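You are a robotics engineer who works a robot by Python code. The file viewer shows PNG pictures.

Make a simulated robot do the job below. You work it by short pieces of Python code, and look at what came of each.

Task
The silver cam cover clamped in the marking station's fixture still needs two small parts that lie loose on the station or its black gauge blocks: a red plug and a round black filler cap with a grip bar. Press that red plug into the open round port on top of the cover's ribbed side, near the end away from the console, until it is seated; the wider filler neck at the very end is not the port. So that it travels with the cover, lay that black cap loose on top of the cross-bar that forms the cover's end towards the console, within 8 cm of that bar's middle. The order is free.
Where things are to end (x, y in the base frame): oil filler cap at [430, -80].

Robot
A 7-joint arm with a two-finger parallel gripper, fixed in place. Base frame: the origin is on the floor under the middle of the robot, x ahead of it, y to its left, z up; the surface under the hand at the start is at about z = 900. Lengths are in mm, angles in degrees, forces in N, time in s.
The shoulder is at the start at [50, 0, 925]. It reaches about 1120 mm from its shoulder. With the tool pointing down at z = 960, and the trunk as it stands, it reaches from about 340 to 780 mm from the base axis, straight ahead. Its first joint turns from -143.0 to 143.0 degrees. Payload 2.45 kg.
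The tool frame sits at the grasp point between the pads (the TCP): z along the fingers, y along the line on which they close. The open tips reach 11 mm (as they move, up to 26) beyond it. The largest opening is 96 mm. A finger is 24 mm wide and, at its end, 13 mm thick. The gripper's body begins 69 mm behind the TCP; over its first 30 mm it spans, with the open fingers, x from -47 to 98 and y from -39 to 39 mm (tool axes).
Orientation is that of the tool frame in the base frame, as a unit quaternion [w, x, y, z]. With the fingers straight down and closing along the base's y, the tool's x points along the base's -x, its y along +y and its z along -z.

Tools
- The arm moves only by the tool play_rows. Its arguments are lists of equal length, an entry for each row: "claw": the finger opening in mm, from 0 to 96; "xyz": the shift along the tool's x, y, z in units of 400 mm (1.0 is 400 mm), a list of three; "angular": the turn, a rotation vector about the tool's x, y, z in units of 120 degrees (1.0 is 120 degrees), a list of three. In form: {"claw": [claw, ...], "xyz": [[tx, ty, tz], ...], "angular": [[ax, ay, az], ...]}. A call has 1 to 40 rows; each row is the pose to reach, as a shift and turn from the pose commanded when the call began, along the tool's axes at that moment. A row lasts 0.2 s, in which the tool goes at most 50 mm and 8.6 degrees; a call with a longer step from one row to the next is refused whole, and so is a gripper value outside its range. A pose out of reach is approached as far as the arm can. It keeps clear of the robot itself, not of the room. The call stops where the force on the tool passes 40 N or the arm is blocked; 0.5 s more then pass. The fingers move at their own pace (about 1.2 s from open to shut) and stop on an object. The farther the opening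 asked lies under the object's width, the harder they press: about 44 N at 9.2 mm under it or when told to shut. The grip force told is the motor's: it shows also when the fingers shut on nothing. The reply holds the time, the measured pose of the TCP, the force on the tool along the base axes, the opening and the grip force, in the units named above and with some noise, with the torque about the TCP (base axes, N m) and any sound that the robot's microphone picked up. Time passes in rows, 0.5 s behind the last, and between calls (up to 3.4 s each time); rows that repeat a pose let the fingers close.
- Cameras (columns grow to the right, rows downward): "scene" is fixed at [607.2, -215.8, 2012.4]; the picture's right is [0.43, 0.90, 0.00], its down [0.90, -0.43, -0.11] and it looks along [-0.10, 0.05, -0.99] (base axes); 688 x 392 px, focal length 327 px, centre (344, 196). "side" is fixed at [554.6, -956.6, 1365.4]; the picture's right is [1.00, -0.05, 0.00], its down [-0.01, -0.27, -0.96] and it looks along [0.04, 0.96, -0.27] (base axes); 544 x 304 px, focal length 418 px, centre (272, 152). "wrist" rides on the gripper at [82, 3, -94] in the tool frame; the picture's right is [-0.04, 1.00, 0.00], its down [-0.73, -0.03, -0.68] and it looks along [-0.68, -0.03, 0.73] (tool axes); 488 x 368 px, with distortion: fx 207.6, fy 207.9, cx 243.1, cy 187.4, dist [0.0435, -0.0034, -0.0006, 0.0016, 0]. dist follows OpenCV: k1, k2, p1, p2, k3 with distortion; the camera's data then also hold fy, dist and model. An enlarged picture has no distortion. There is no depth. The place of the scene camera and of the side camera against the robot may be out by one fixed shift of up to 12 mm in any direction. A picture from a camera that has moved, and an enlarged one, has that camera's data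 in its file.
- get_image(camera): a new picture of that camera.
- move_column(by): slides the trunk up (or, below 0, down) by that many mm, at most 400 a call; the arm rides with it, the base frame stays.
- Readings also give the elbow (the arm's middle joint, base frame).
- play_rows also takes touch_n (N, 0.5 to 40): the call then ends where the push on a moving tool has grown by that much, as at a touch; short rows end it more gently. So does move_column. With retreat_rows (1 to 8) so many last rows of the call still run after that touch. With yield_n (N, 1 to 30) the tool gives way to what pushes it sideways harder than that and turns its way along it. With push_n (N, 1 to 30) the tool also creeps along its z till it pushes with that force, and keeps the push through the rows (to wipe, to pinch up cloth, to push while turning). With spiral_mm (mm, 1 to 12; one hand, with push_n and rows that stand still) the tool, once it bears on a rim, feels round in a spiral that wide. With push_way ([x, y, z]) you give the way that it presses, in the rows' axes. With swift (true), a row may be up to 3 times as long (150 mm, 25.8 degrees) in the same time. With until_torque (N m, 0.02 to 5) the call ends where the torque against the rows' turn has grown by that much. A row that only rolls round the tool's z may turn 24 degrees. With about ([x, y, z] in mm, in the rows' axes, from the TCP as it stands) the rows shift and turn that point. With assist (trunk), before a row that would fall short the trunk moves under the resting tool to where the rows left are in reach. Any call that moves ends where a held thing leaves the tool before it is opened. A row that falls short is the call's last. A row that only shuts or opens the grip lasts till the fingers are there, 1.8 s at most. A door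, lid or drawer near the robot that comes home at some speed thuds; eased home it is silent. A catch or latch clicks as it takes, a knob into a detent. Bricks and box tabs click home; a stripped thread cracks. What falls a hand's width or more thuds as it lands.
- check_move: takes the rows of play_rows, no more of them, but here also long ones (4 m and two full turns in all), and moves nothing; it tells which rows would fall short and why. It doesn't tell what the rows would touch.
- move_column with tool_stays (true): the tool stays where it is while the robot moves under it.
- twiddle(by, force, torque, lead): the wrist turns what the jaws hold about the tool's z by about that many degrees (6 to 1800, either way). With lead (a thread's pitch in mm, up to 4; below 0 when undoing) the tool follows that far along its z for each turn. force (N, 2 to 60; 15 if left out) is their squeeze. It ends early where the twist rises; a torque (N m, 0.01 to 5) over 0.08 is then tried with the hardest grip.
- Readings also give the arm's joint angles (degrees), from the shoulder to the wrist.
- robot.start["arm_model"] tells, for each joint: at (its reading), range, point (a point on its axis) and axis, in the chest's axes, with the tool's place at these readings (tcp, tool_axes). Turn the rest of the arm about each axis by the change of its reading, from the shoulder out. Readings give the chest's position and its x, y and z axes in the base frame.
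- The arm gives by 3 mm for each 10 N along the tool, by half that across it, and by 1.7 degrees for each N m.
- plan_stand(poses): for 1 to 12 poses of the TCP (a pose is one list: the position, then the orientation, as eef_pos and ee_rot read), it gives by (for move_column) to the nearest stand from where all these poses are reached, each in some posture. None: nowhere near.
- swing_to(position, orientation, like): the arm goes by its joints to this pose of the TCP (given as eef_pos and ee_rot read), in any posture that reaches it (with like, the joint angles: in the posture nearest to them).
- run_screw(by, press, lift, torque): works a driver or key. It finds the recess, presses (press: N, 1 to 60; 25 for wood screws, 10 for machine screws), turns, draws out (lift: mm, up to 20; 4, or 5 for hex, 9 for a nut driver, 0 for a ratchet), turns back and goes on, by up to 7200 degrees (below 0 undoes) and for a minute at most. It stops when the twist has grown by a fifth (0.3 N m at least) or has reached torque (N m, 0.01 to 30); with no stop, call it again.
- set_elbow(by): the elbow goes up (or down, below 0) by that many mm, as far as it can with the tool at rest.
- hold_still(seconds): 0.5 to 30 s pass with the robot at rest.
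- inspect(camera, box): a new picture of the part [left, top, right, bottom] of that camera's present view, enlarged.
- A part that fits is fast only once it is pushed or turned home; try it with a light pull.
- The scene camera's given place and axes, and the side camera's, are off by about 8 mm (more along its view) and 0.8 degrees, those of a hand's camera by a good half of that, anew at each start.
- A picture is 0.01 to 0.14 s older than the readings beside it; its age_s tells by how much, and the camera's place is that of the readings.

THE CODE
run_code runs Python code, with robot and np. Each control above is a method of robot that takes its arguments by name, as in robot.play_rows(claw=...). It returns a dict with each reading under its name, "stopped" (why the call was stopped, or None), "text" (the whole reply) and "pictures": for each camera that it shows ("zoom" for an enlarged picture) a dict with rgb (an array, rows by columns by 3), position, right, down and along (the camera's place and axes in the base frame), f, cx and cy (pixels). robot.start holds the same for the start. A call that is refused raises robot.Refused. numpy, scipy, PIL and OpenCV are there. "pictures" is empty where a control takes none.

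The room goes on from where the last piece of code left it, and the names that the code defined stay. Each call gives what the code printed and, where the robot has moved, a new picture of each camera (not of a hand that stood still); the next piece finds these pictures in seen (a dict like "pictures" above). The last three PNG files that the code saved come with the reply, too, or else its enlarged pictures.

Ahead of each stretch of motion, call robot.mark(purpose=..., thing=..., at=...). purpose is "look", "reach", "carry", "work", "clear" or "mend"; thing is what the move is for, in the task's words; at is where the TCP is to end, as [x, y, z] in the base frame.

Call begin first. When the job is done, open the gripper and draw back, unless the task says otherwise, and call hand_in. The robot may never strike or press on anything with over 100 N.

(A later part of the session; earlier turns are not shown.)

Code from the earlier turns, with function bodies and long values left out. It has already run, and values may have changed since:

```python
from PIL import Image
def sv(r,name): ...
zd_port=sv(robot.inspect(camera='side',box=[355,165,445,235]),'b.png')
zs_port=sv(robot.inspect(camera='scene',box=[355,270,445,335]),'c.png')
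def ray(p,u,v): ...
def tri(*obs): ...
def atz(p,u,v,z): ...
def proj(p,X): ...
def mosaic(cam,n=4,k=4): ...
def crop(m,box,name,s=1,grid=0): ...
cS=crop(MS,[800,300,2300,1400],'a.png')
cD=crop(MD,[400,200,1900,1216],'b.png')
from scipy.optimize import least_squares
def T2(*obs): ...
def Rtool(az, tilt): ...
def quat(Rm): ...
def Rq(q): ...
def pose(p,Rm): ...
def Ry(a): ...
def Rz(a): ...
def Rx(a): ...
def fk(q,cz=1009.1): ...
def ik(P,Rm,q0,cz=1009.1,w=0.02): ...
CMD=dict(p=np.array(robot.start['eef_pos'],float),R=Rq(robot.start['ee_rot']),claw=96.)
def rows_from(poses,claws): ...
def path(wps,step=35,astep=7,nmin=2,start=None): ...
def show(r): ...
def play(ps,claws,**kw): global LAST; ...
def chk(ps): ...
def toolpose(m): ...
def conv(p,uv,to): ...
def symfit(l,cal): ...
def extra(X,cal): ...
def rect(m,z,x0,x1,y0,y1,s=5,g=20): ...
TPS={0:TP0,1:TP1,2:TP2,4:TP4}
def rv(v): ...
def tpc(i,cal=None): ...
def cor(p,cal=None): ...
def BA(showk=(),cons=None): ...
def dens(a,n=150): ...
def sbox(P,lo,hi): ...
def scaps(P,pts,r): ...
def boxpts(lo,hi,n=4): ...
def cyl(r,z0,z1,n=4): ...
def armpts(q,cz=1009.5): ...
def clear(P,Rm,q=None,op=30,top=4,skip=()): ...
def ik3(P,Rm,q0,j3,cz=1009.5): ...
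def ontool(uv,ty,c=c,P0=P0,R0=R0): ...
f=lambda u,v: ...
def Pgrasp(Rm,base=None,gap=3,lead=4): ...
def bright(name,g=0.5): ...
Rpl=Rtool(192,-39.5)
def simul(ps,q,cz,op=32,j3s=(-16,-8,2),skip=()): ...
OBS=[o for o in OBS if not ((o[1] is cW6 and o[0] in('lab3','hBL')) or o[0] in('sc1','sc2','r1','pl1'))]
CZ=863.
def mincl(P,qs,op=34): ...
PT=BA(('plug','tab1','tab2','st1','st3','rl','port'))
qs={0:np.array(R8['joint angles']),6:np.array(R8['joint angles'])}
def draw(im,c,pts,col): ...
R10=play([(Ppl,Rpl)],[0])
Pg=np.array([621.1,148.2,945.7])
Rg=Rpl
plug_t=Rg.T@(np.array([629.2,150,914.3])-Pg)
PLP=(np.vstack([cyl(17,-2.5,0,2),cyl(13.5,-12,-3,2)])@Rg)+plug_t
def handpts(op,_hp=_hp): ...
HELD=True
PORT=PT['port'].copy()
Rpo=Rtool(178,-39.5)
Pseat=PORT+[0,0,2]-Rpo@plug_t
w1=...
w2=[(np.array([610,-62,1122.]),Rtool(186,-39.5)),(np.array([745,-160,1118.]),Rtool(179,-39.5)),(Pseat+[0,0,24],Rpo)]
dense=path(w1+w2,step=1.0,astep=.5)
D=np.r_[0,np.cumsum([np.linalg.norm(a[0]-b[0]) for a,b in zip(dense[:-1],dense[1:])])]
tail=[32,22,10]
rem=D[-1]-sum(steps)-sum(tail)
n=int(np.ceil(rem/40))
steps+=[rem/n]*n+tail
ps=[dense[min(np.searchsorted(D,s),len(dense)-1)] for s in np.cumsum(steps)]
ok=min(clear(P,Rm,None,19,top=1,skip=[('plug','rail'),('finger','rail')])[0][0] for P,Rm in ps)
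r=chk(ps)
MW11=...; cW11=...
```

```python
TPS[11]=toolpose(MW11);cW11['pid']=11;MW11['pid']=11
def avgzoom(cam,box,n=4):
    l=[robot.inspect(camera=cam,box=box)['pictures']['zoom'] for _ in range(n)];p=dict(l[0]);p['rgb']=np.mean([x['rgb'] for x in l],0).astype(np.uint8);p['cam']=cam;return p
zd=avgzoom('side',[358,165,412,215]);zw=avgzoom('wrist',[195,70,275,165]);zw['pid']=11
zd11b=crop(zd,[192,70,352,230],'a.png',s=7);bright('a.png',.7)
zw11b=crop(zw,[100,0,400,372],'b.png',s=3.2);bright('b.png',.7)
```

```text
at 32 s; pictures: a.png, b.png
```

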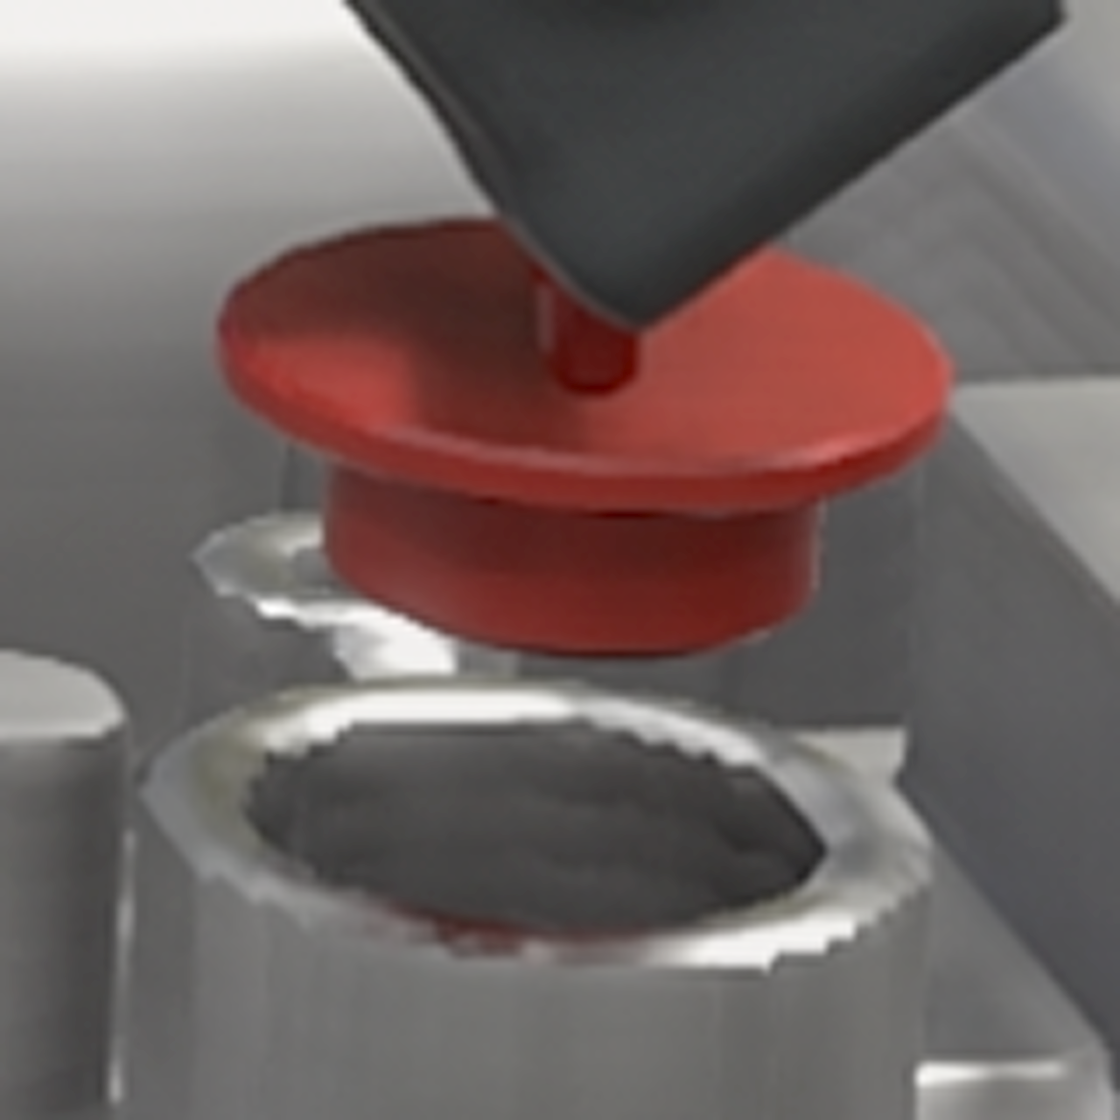

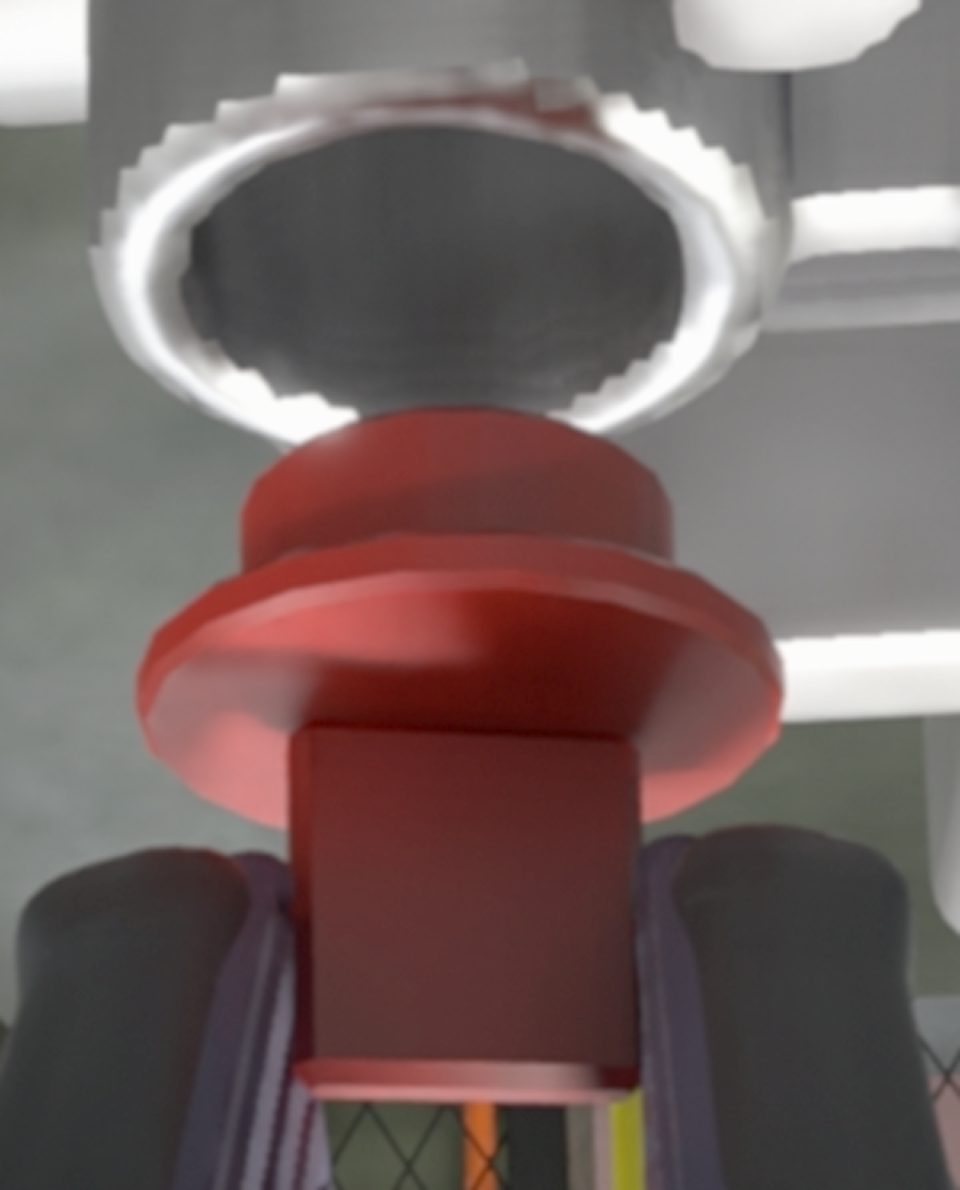

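```python
for k,uv in dict(port=(691,356),M=(1041,334),neck=(1169,784),ppin=(874,212)).items(): OBS.append((k,MW11,conv(cW11,uv,MW11)))
OBS+=[('ppin',cD,conv(zd_port,(150,121),cD)),('ppin',cS,conv(zs_port,(268,97),cS))]
PT=BA(('port','ppin','M'))
cd_,cw_=cor(zd11b),cor(zw11b)
def circ(C,n,r,N=360):
    n=n/np.linalg.norm(n);e1=np.cross([0,1,0],n);e1/=np.linalg.norm(e1);e2=np.cross(n,e1);t=np.linspace(0,2*np.pi,N);return C+r*(np.cos(t)[:,None]*e1+np.sin(t)[:,None]*e2)
def pj(c,P): d=P-c['position'];w=d@c['along'];return np.c_[c['cx']+c['f']*(d@c['right'])/w,c['cy']+c['f']*(d@c['down'])/w]
def dist(c,C,n,r,pts):
    poly=pj(c,circ(C,n,r));out=[]
    for p in pts:
        i=np.argmin(np.linalg.norm(poly[:-1]-p,axis=1));t=poly[i+1]-poly[i];t/=np.linalg.norm(t);d=p-poly[i];out.append(t[0]*d[1]-t[1]*d[0])
    return np.array(out)
po_d=[(141,795),(200,725),(290,688),(420,674),(570,683),(720,705),(850,762),(932,860),(850,940),(770,968),(600,965),(420,945),(300,912),(200,868)]
po_w=[(90,255),(122,175),(220,105),(330,74),(480,62),(600,88),(720,148),(780,240),(755,340),(680,402),(625,430),(270,440),(190,400),(120,340)]
s=least_squares(lambda x:np.r_[dist(cd_,x[:3],np.array([x[4],x[5],1]),x[3],po_d),dist(cw_,x[:3],np.array([x[4],x[5],1]),x[3],po_w)],[*PT['port'],17.5,0,0]);print('port',s.x[:4],np.degrees(s.x[4:]),s.fun.std());PORTF=s.x[:3]
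dt_d=[(219,325),(250,275),(350,232),(470,216),(790,252),(900,308),(951,380),(880,447),(760,474),(600,474),(420,446),(300,405)]
dt_w=[(140,705),(175,650),(260,600),(380,572),(470,566),(600,575),(720,620),(785,700),(750,765),(670,815),(270,825),(190,785)]
bt_d=[(324,540),(345,580),(420,622),(520,652),(620,660),(720,650),(790,620),(817,575)]
bt_w=[(243,520),(255,485),(320,437),(400,410),(470,406),(560,420),(640,467),(673,520)]
def f(x):
    n=np.array([x[4],x[5],1]);n=n/np.linalg.norm(n);B=x[:3]-x[6]*n
    return np.r_[dist(cd_,x[:3],n,x[3],dt_d),dist(cw_,x[:3],n,x[3],dt_w),dist(cd_,B,n,x[7],bt_d),dist(cw_,B,n,x[7],bt_w)]
s=least_squares(f,[*(PT['port']+[0,0,24]),16.5,0,0,11,11]);x=s.x;print('disc',x[:4],'tilt',np.degrees(x[4:6]),'len,r',x[6:],s.fun.std())
npl=np.array([x[4],x[5],1]);npl/=np.linalg.norm(npl);DISC=x[:3];BOT=DISC-x[6]*npl;print('bottom',BOT,'offset to port',PORTF-BOT,'tcp',tpc(11)[0])
```

```text
scene [-2.56 -7.91 16.78  0.33 -0.09 -0.28] sd [2.28 2.23 1.2  0.13 0.13 0.08]
side [ 1.86  4.72 15.07 -0.48 -0.69  0.5 ] sd [1.08 1.54 1.32 0.07 0.09 0.08]
wrist [ 4.28  3.1   2.68 -0.08  0.02  0.1 ] sd [0.2  0.84 0.64 0.09 0.08 0.07]
0 [ 0.07  0.26 -0.06  0.04  0.08  0.02] sd [0.43 0.46 0.44 0.08 0.08 0.06]
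1 [ 0.11 -0.14  0.58 -0.02 -0.04 -0.  ] sd [0.39 0.41 0.41 0.1  0.08 0.08]
2 [ 0.05  0.11 -0.29 -0.    0.01  0.04] sd [0.4  0.4  0.41 0.1  0.09 0.08]
4 [-0.03 -0.19 -0.29 -0.    0.03 -0.02] sd [0.4  0.48 0.39 0.08 0.08 0.07]
6 [-0.41  0.57  0.21  0.12 -0.01 -0.06] sd [0.48 0.5  0.44 0.09 0.08 0.08]
8 [-0.14 -0.64 -0.13 -0.04 -0.04 -0.  ] sd [0.5  0.51 0.48 0.1  0.1  0.1 ]
11 [ 0.38 -0.02  0.08  0.   -0.   -0.04] sd [0.56 0.47 0.46 0.1  0.1  0.1 ]
rms 0.5698129231865467
port [ 803.4  -183.48 1038.27] [0.78 0.53 1.14]
ppin [ 783.64 -165.55 1038.23] [0.79 0.54 1.17]
M [ 804.2  -147.94 1037.69] [0.82 0.52 1.14]
k96 [ 12.44  61.4  -39.31] [0.34 0.43 1.11]
k40 [ 12.42  33.11 -24.3 ] [0.34 0.18 1.13]
k11 [ 12.43  18.14 -23.71] [0.35 0.22 1.15]
k34 [ 12.45  30.04 -24.25] [0.35 0.27 1.17]
port [ 803.73 -183.65 1038.7    17.71] [ 0.54 -0.38] 3.268070601871447
disc [ 804.62 -183.03 1061.99   16.31] tilt [-0.4 -0.6] len,r [10.9  10.94] 3.659386662706032
bottom [ 804.7  -182.92 1051.1 ] offset to port [ -0.97  -0.73 -12.4 ] tcp [ 796.09 -183.   1094.11]
at 32 s; pictures: none, as the robot has not moved
```

```python
CMD.update(p=tpc(11)[0].copy())
Pmouth=CMD['p']+(PORTF-BOT);Pseat=Pmouth-[0,0,9]
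robot.mark(purpose='carry',thing='red plug',at=[float(v) for v in Pseat])
ps=[(Pmouth+[0.3,0.2,8.5],Rpo),(Pmouth+[0,0,4.5],Rpo),(Pmouth+[0,0,2.0],Rpo)]
R12=play(ps,[0]*3,touch_n=3)
def look(tag=''):
    zd=avgzoom('side',[358,165,412,215],2);zw=avgzoom('wrist',[195,70,275,165],2)
    a=crop(zd,[192,70,352,230],'a.png',s=7);bright('a.png',.7);b=crop(zw,[100,0,400,372],'b.png',s=3.2);bright('b.png',.7);print(toolpose(zw)[0]);return a,b
a12,b12=look()
```

```text
clock: 33.2
eef_pos: [796.3, -184.4, 1084.8]
ee_rot: [0.335, 0.016, 0.942, -0.004]
contact_force: [0.4, 0.2, -0.4]
wrist_torque: [0.01, -0.02, 0.0]
opening: 18.5
grip_force: 43.9
joint angles: [-13.2, 17.0, 17.1, 1.0, -8.3, 27.2, -21.5]
elbow: [429.8, -95.4, 1212.1]
joints allow a turn about the tool's z of: [190.0, -150.0]
trunk travel left (down, up): [-439.0, 201.0]
chest position: [-0.1, 1.3, 862.9]
chest axes: [[1.0, 0.0, 0.0], [0.0, 1.0, 0.0], [0.0, 0.0, 1.0]]
err [ 1.18 -0.67  1.09] [0.19 0.34 0.12]
[ 795.26 -184.44 1084.32]
at 33 s; pictures: scene, wrist, side, a.png, b.png
```

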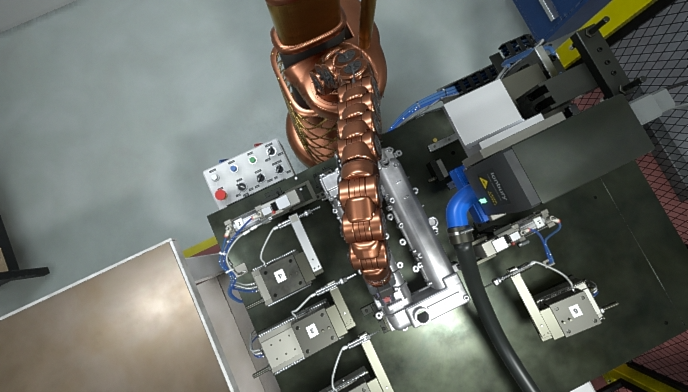

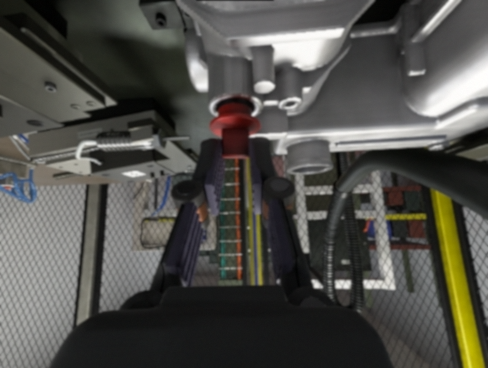

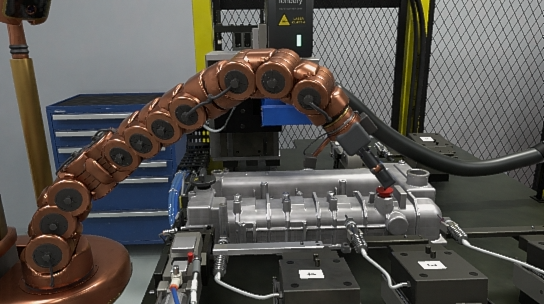

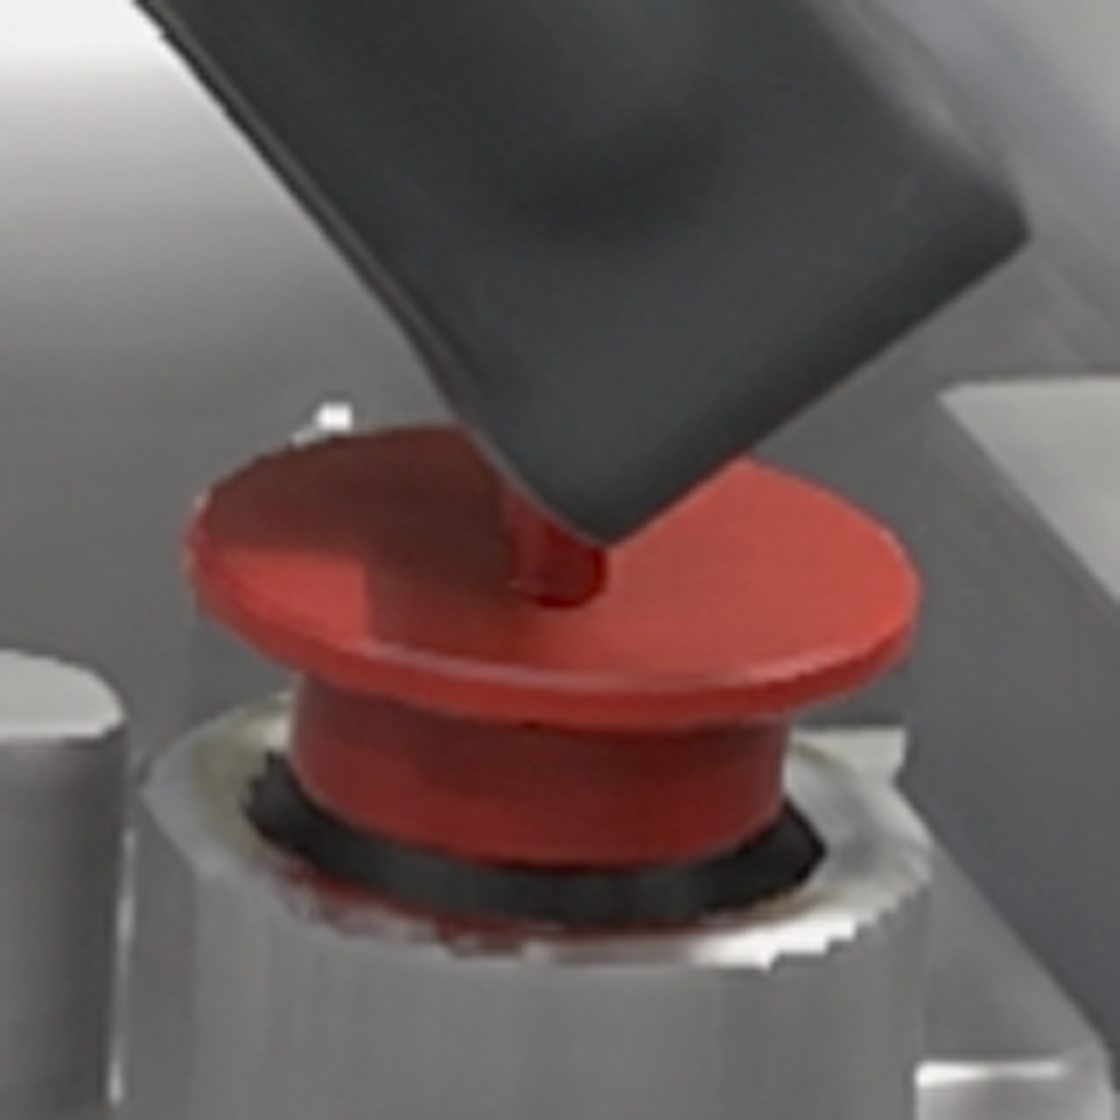

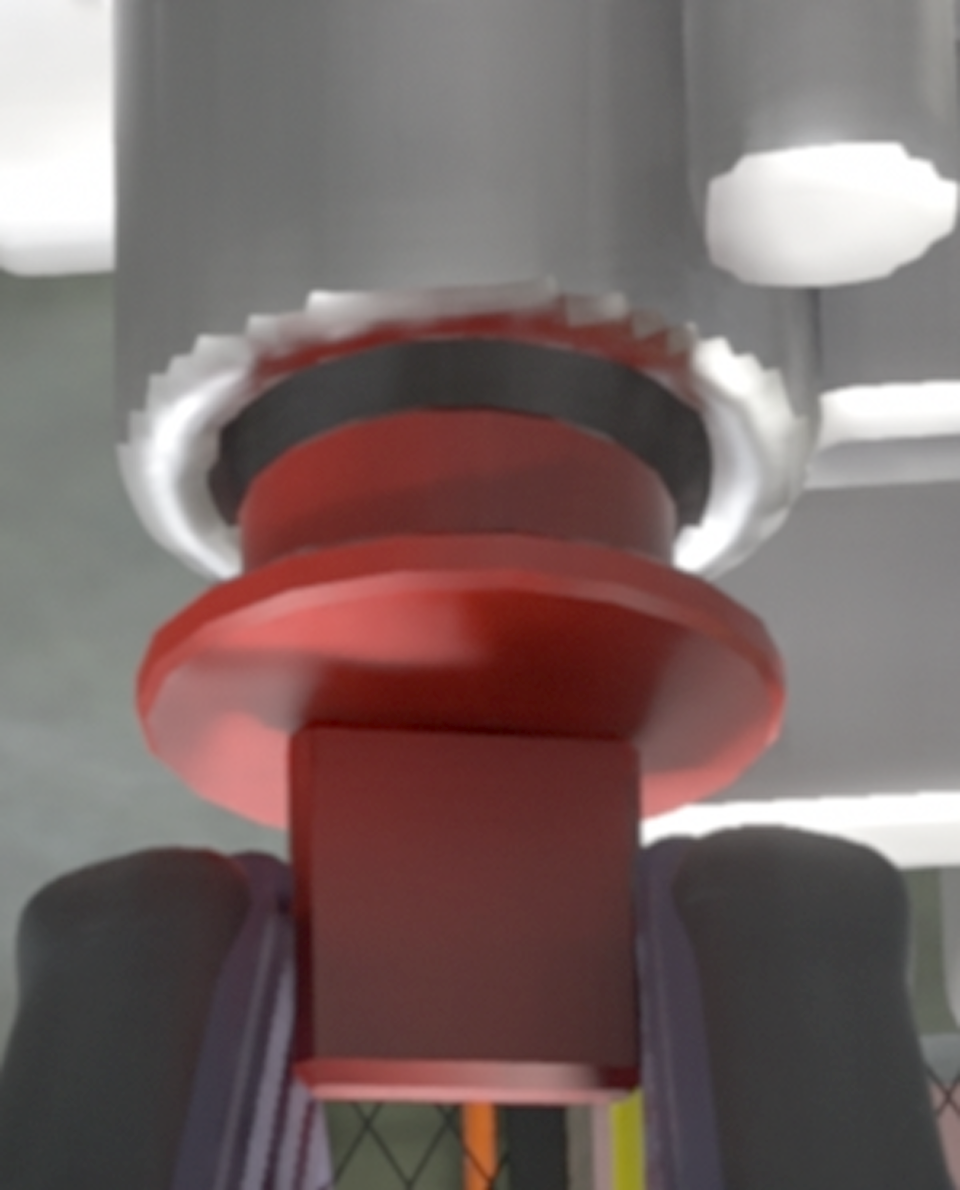

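```python
Pseat=Pseat+[0,0.2,0]
robot.mark(purpose='work',thing='red plug',at=[float(v) for v in Pseat])
ps=[(Pseat+np.array(d),Rpo) for d in [(0,0,8),(0,0,5),(0,0,2.5),(0,0,0),(.6,0,-2),(1.1,0,-3.7),(1.5,0,-5),(1.5,0,-5)]]
R13=play(ps,[0]*len(ps),touch_n=32)
a13,b13=look()
```

```text
clock: 35.0
eef_pos: [795.4, -182.7, 1074.3]
ee_rot: [0.339, 0.017, 0.94, -0.004]
contact_force: [0.0, 0.5, 14.2]
wrist_torque: [0.02, -0.08, 0.01]
opening: 18.5
grip_force: 43.5
joint angles: [-13.9, 16.1, 17.7, 2.7, -10.2, 25.4, -21.1]
elbow: [423.0, -94.8, 1219.8]
joints allow a turn about the tool's z of: [190.0, -150.0]
trunk travel left (down, up): [-439.0, 201.0]
chest position: [-0.6, 1.5, 862.9]
chest axes: [[1.0, 0.0, 0.0007], [0.0, 1.0, -0.0002], [-0.0007, 0.0002, 1.0]]
heard: snap
err [-1.22  0.83  6.59] [ 0.22 -0.17  0.01]
[ 793.35 -185.2  1072.77]
at 35 s; pictures: scene, wrist, side, a.png, b.png
```

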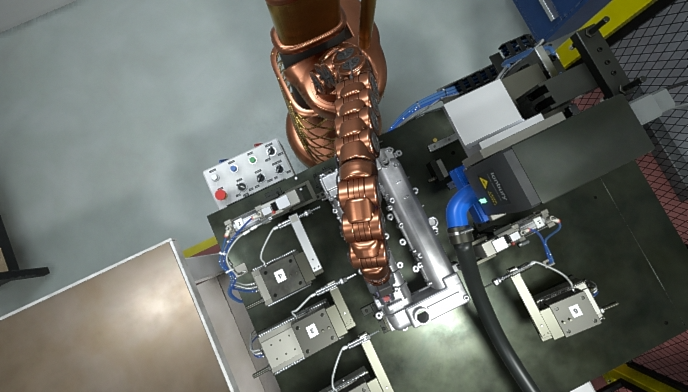

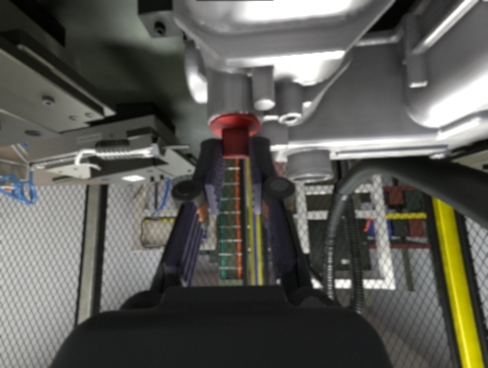

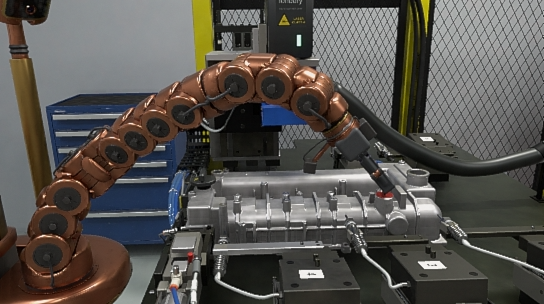

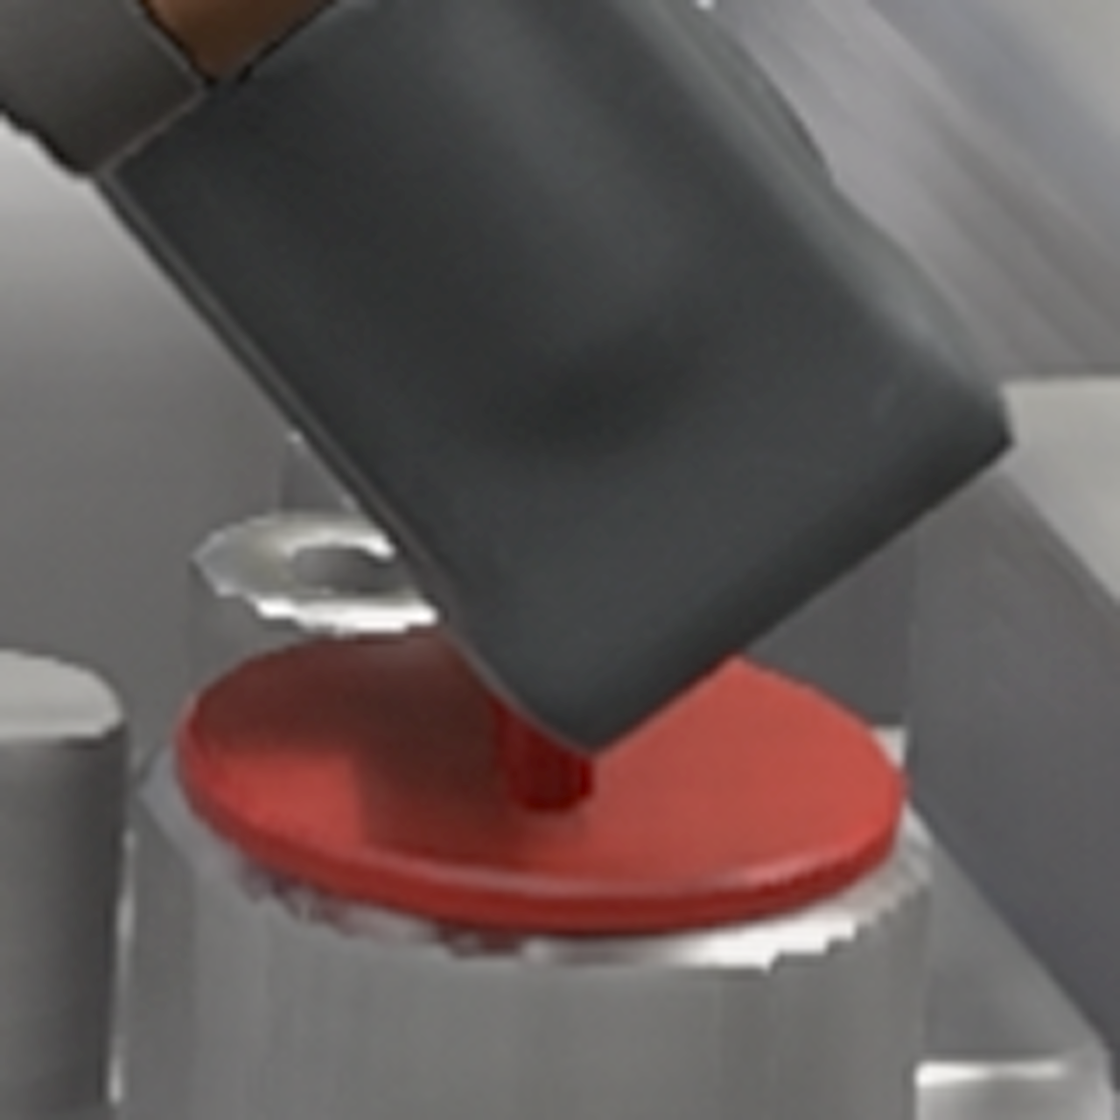

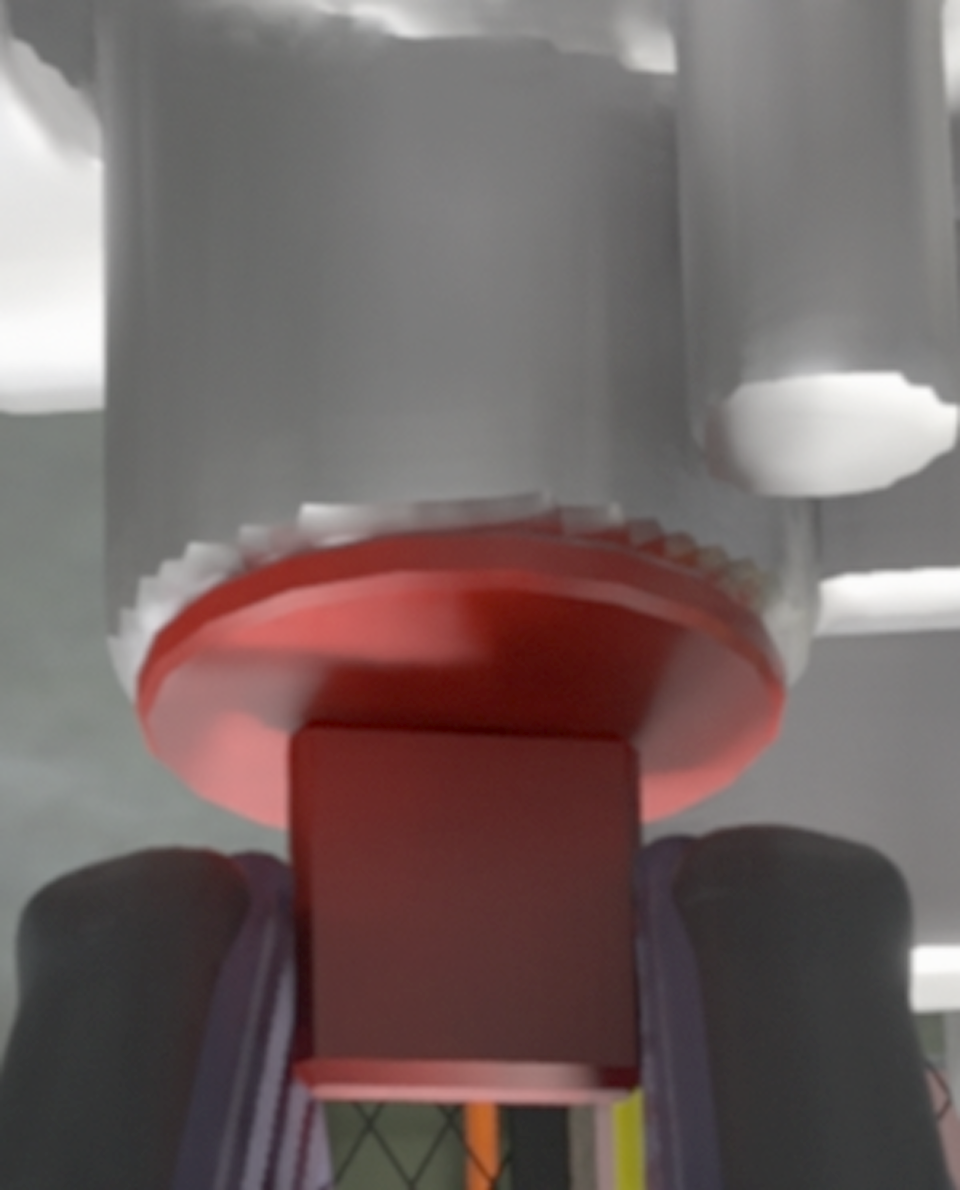

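```python
Ppull=Pseat+[-0.4,0,3.2]
robot.mark(purpose='work',thing='red plug',at=[float(v) for v in Ppull])
ps=[(Pseat+[0.4,0,-0.5],Rpo),(Ppull,Rpo),(Ppull,Rpo),(Ppull,Rpo)]
R14=play(ps,[0]*len(ps))
a14,b14=look()
```

```text
clock: 35.9
eef_pos: [794.9, -184.3, 1074.3]
ee_rot: [0.333, 0.016, 0.943, -0.003]
contact_force: [-1.7, 1.2, -6.8]
mean force: [-1.95, 1.13, -6.76]
wrist_torque: [0.02, 0.12, 0.03]
opening: 18.5
grip_force: 43.8
joint angles: [-13.5, 16.6, 17.4, 1.8, -9.2, 26.4, -21.3]
elbow: [427.9, -94.1, 1216.3]
joints allow a turn about the tool's z of: [190.0, -150.0]
trunk travel left (down, up): [-439.0, 201.0]
chest position: [0.1, 1.3, 862.7]
chest axes: [[1.0, 0.0001, -0.0003], [-0.0001, 1.0, 0.0], [0.0003, 0.0, 1.0]]
err [ 0.18 -0.77 -1.61] [0.31 0.6  0.16]
[ 795.94 -183.6  1073.44]
at 36 s; pictures: scene, wrist, side, a.png, b.png
```

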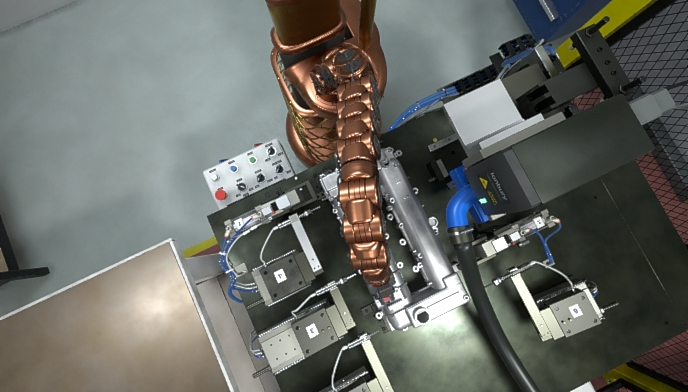

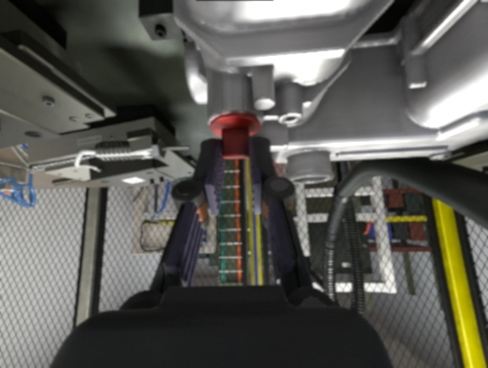

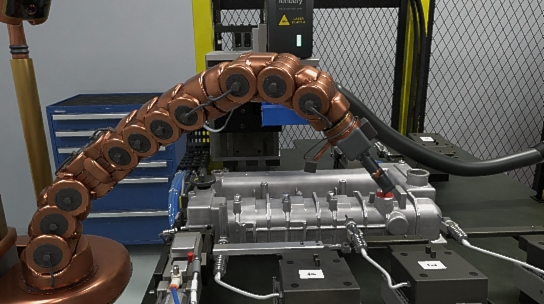

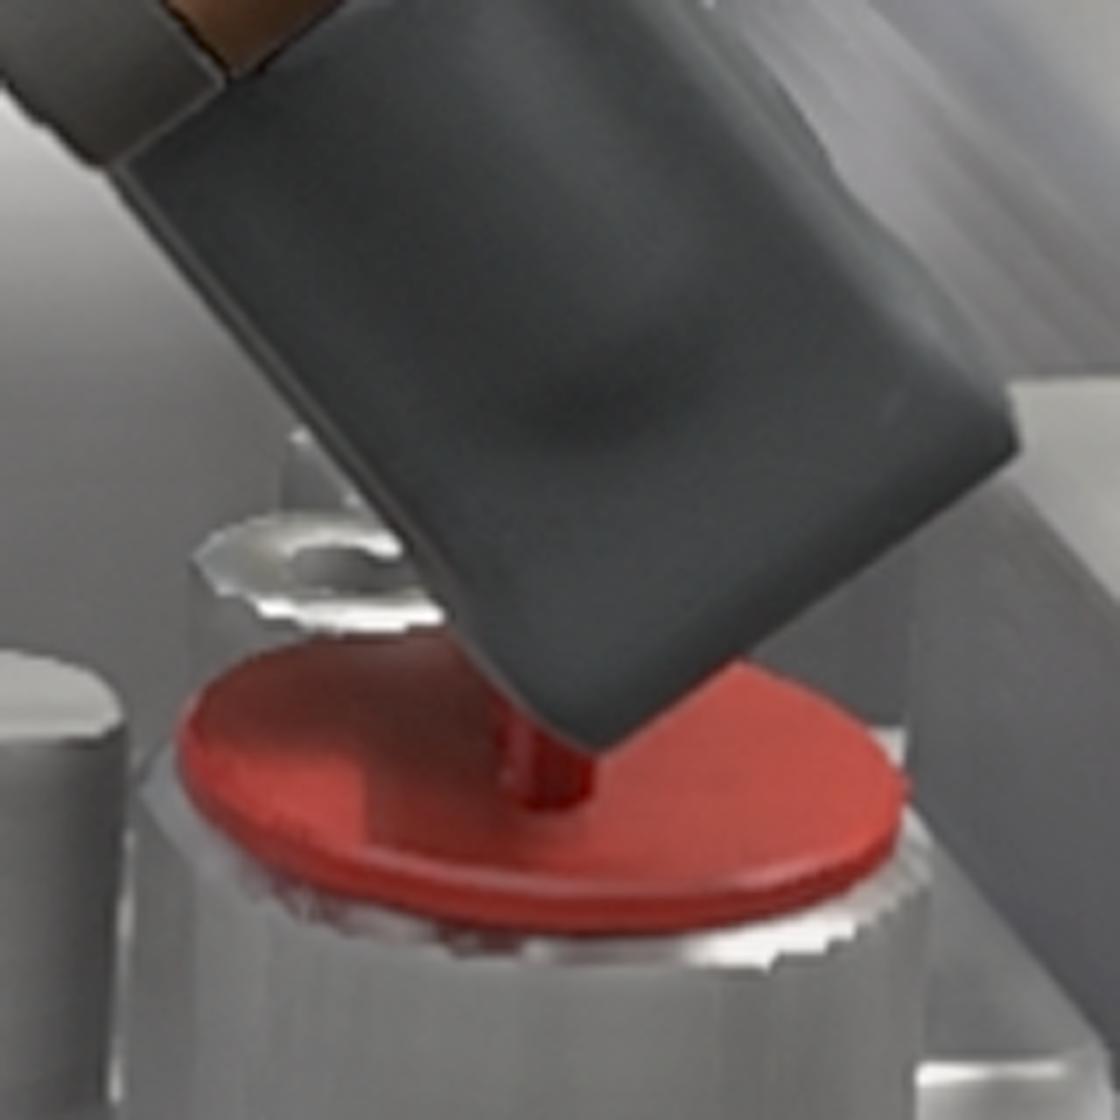

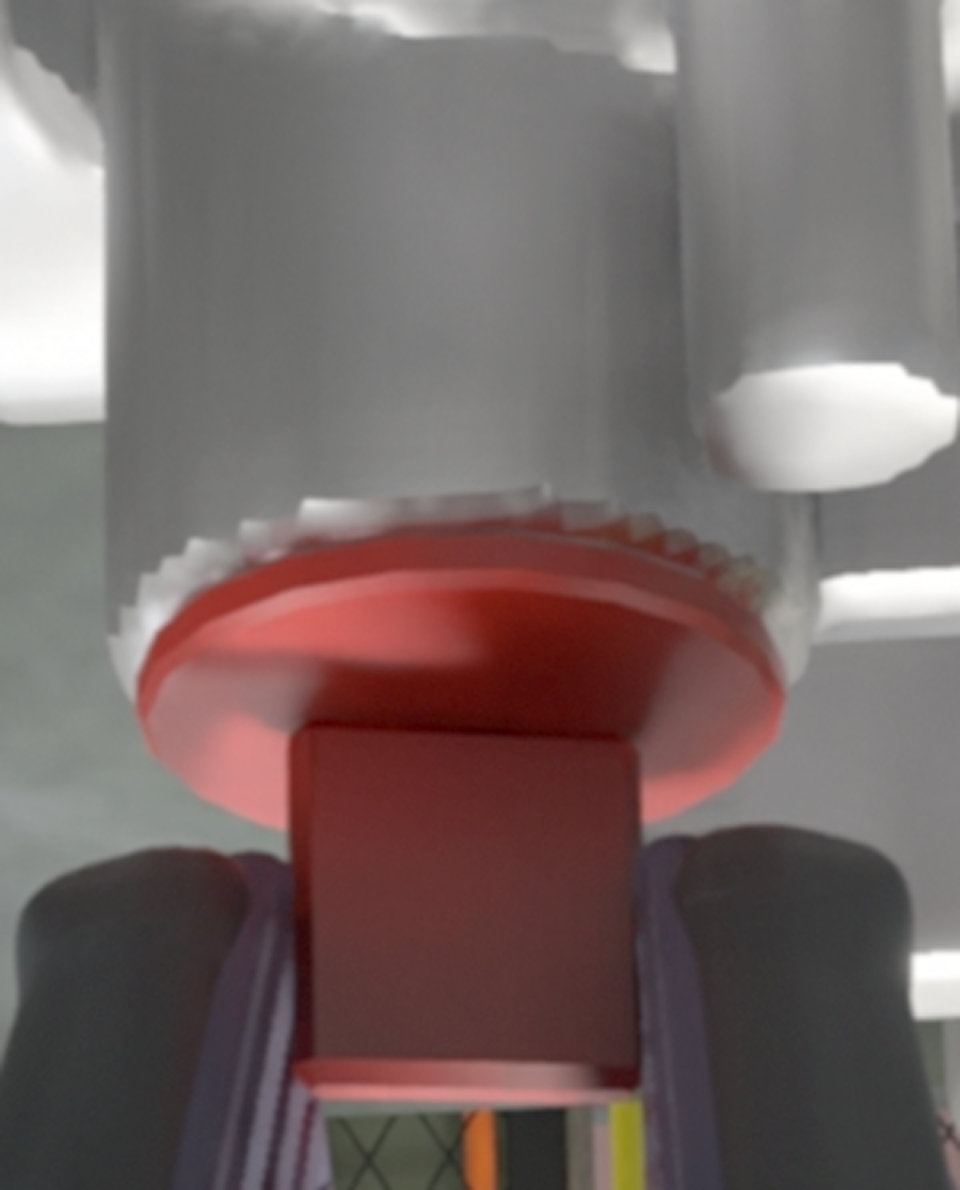

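```python
HELD=False
Pn=Pseat+[0,0,0.8];Pend=Pn-125*Rpo[:,2]
ps=[(Pn,Rpo)]+path([(Pend,Rpo)],start=(Pn,Rpo),step=32)
r=chk(ps)
if 'every row is in reach' in r:
    robot.mark(purpose='clear',thing='red plug',at=[float(v) for v in Pend])
    ps=[(CMD['p'].copy(),Rpo)]+ps[1:]
    R15=play(ps,[44]+list(np.linspace(50,96,len(ps)-1)))
    zf1=avgzoom('side',[160,145,450,260],1);Image.fromarray(zf1['rgb']).resize((1088,608),Image.BICUBIC).save('a.png')
    zf2=avgzoom('scene',[300,130,480,340],1);Image.fromarray(zf2['rgb']).resize((1376,784),Image.BICUBIC).save('b.png')
    zf3=avgzoom('side',[358,165,412,215],2);crop(zf3,[192,70,352,230],'c.png',s=7)
```

```text
every row is in reach
clock: 39.0
eef_pos: [715.8, -182.4, 1170.1]
ee_rot: [0.336, 0.018, 0.942, -0.006]
contact_force: [-0.3, 0.5, -0.3]
wrist_torque: [-0.03, -0.01, -0.01]
opening: 96.1
grip_force: 0.1
joint angles: [-12.1, 11.2, 15.6, 4.3, -17.0, 28.0, -18.0]
elbow: [352.8, -102.1, 1291.6]
joints allow a turn about the tool's z of: [200.0, -150.0]
trunk travel left (down, up): [-439.0, 201.0]
chest position: [-0.1, 1.3, 862.8]
chest axes: [[1.0, 0.0, -0.0001], [0.0, 1.0, 0.0], [0.0001, 0.0, 1.0]]
err [ 0.14 -1.64  0.14] [ 0.05  0.24 -0.17]
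at 39 s; pictures: scene, wrist, side, a.png, b.png, c.png
```

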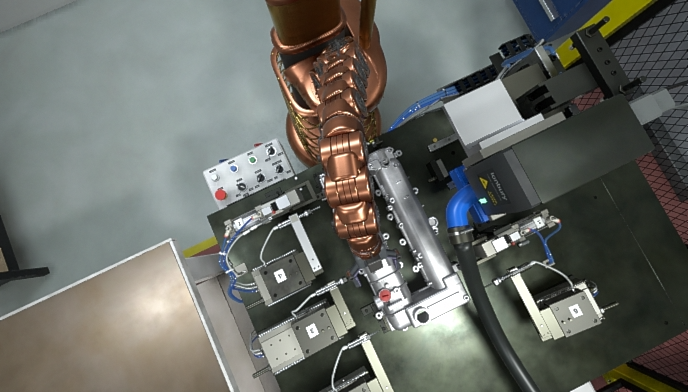

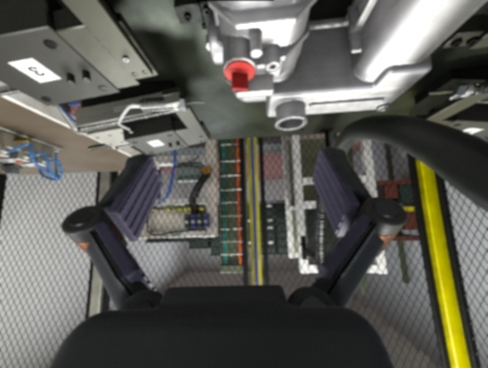

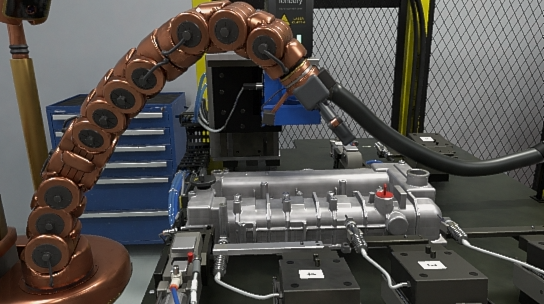

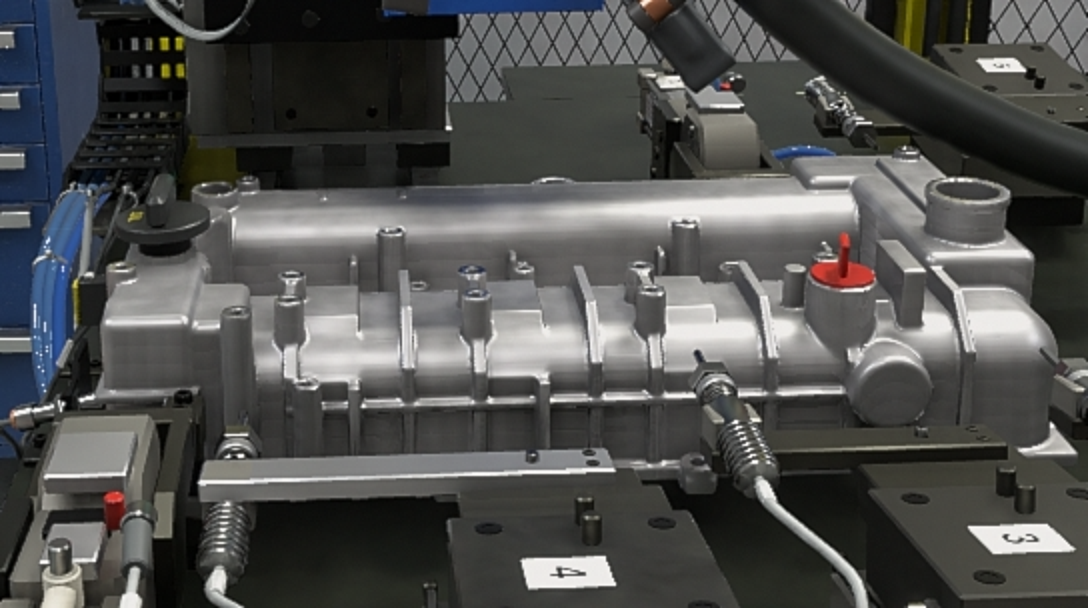

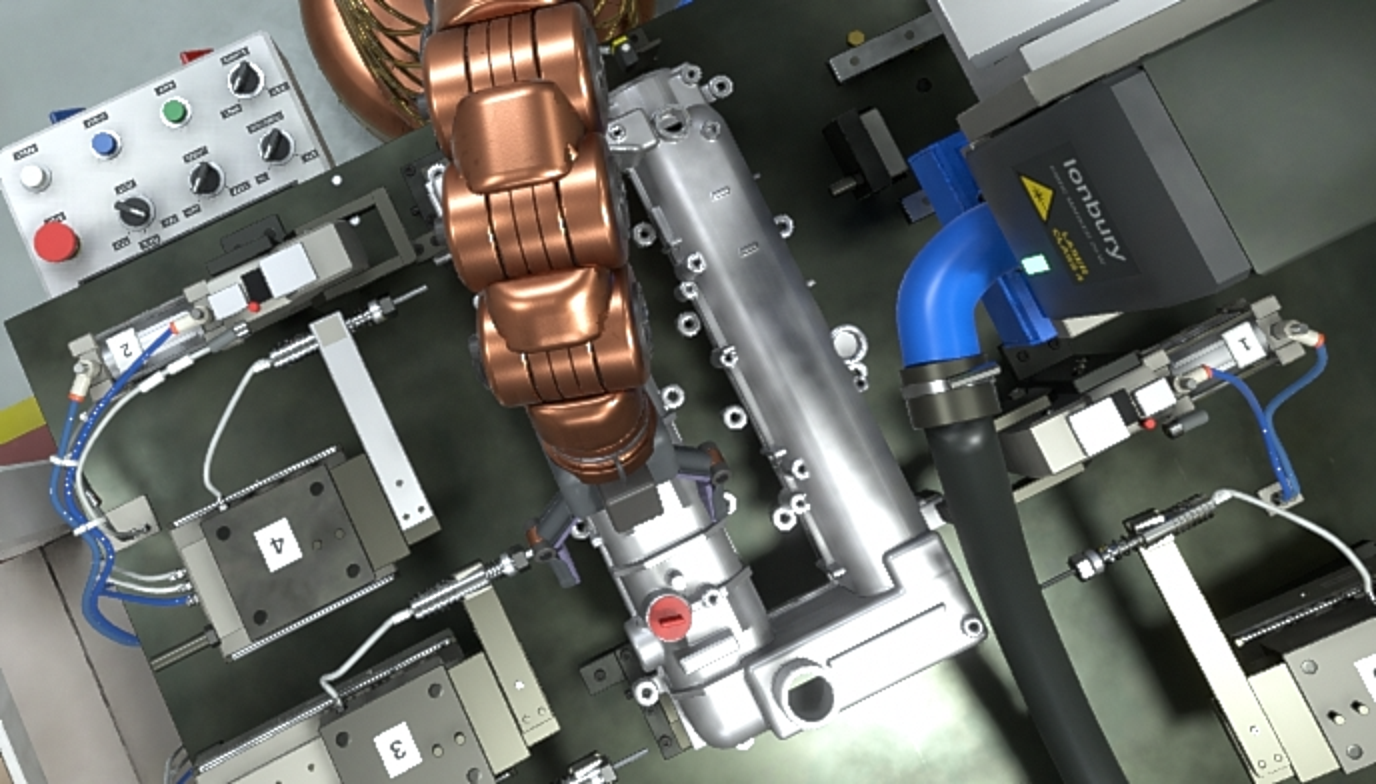

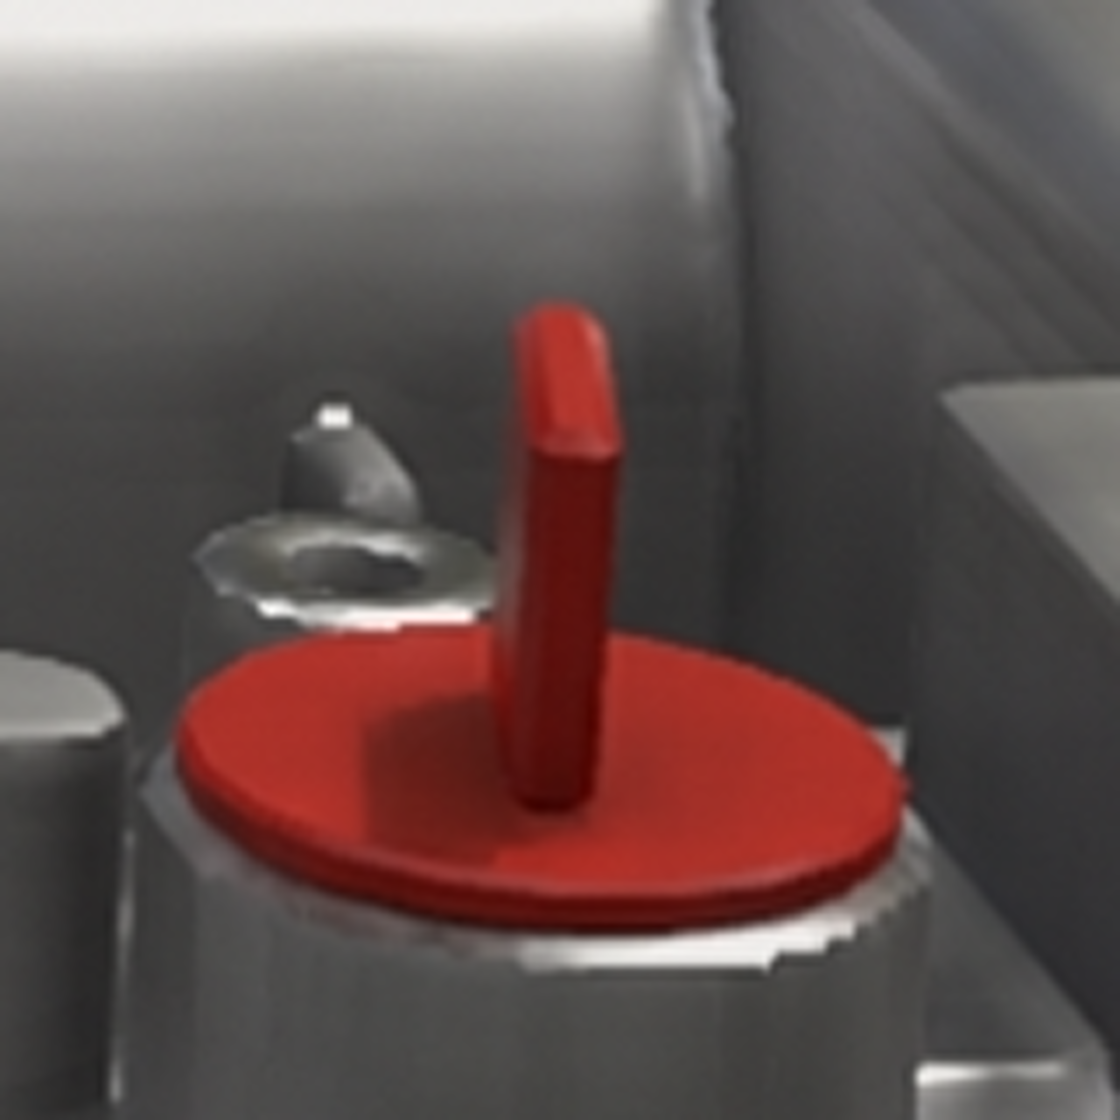

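Request:
hand_in()

```text
Handed in.
```

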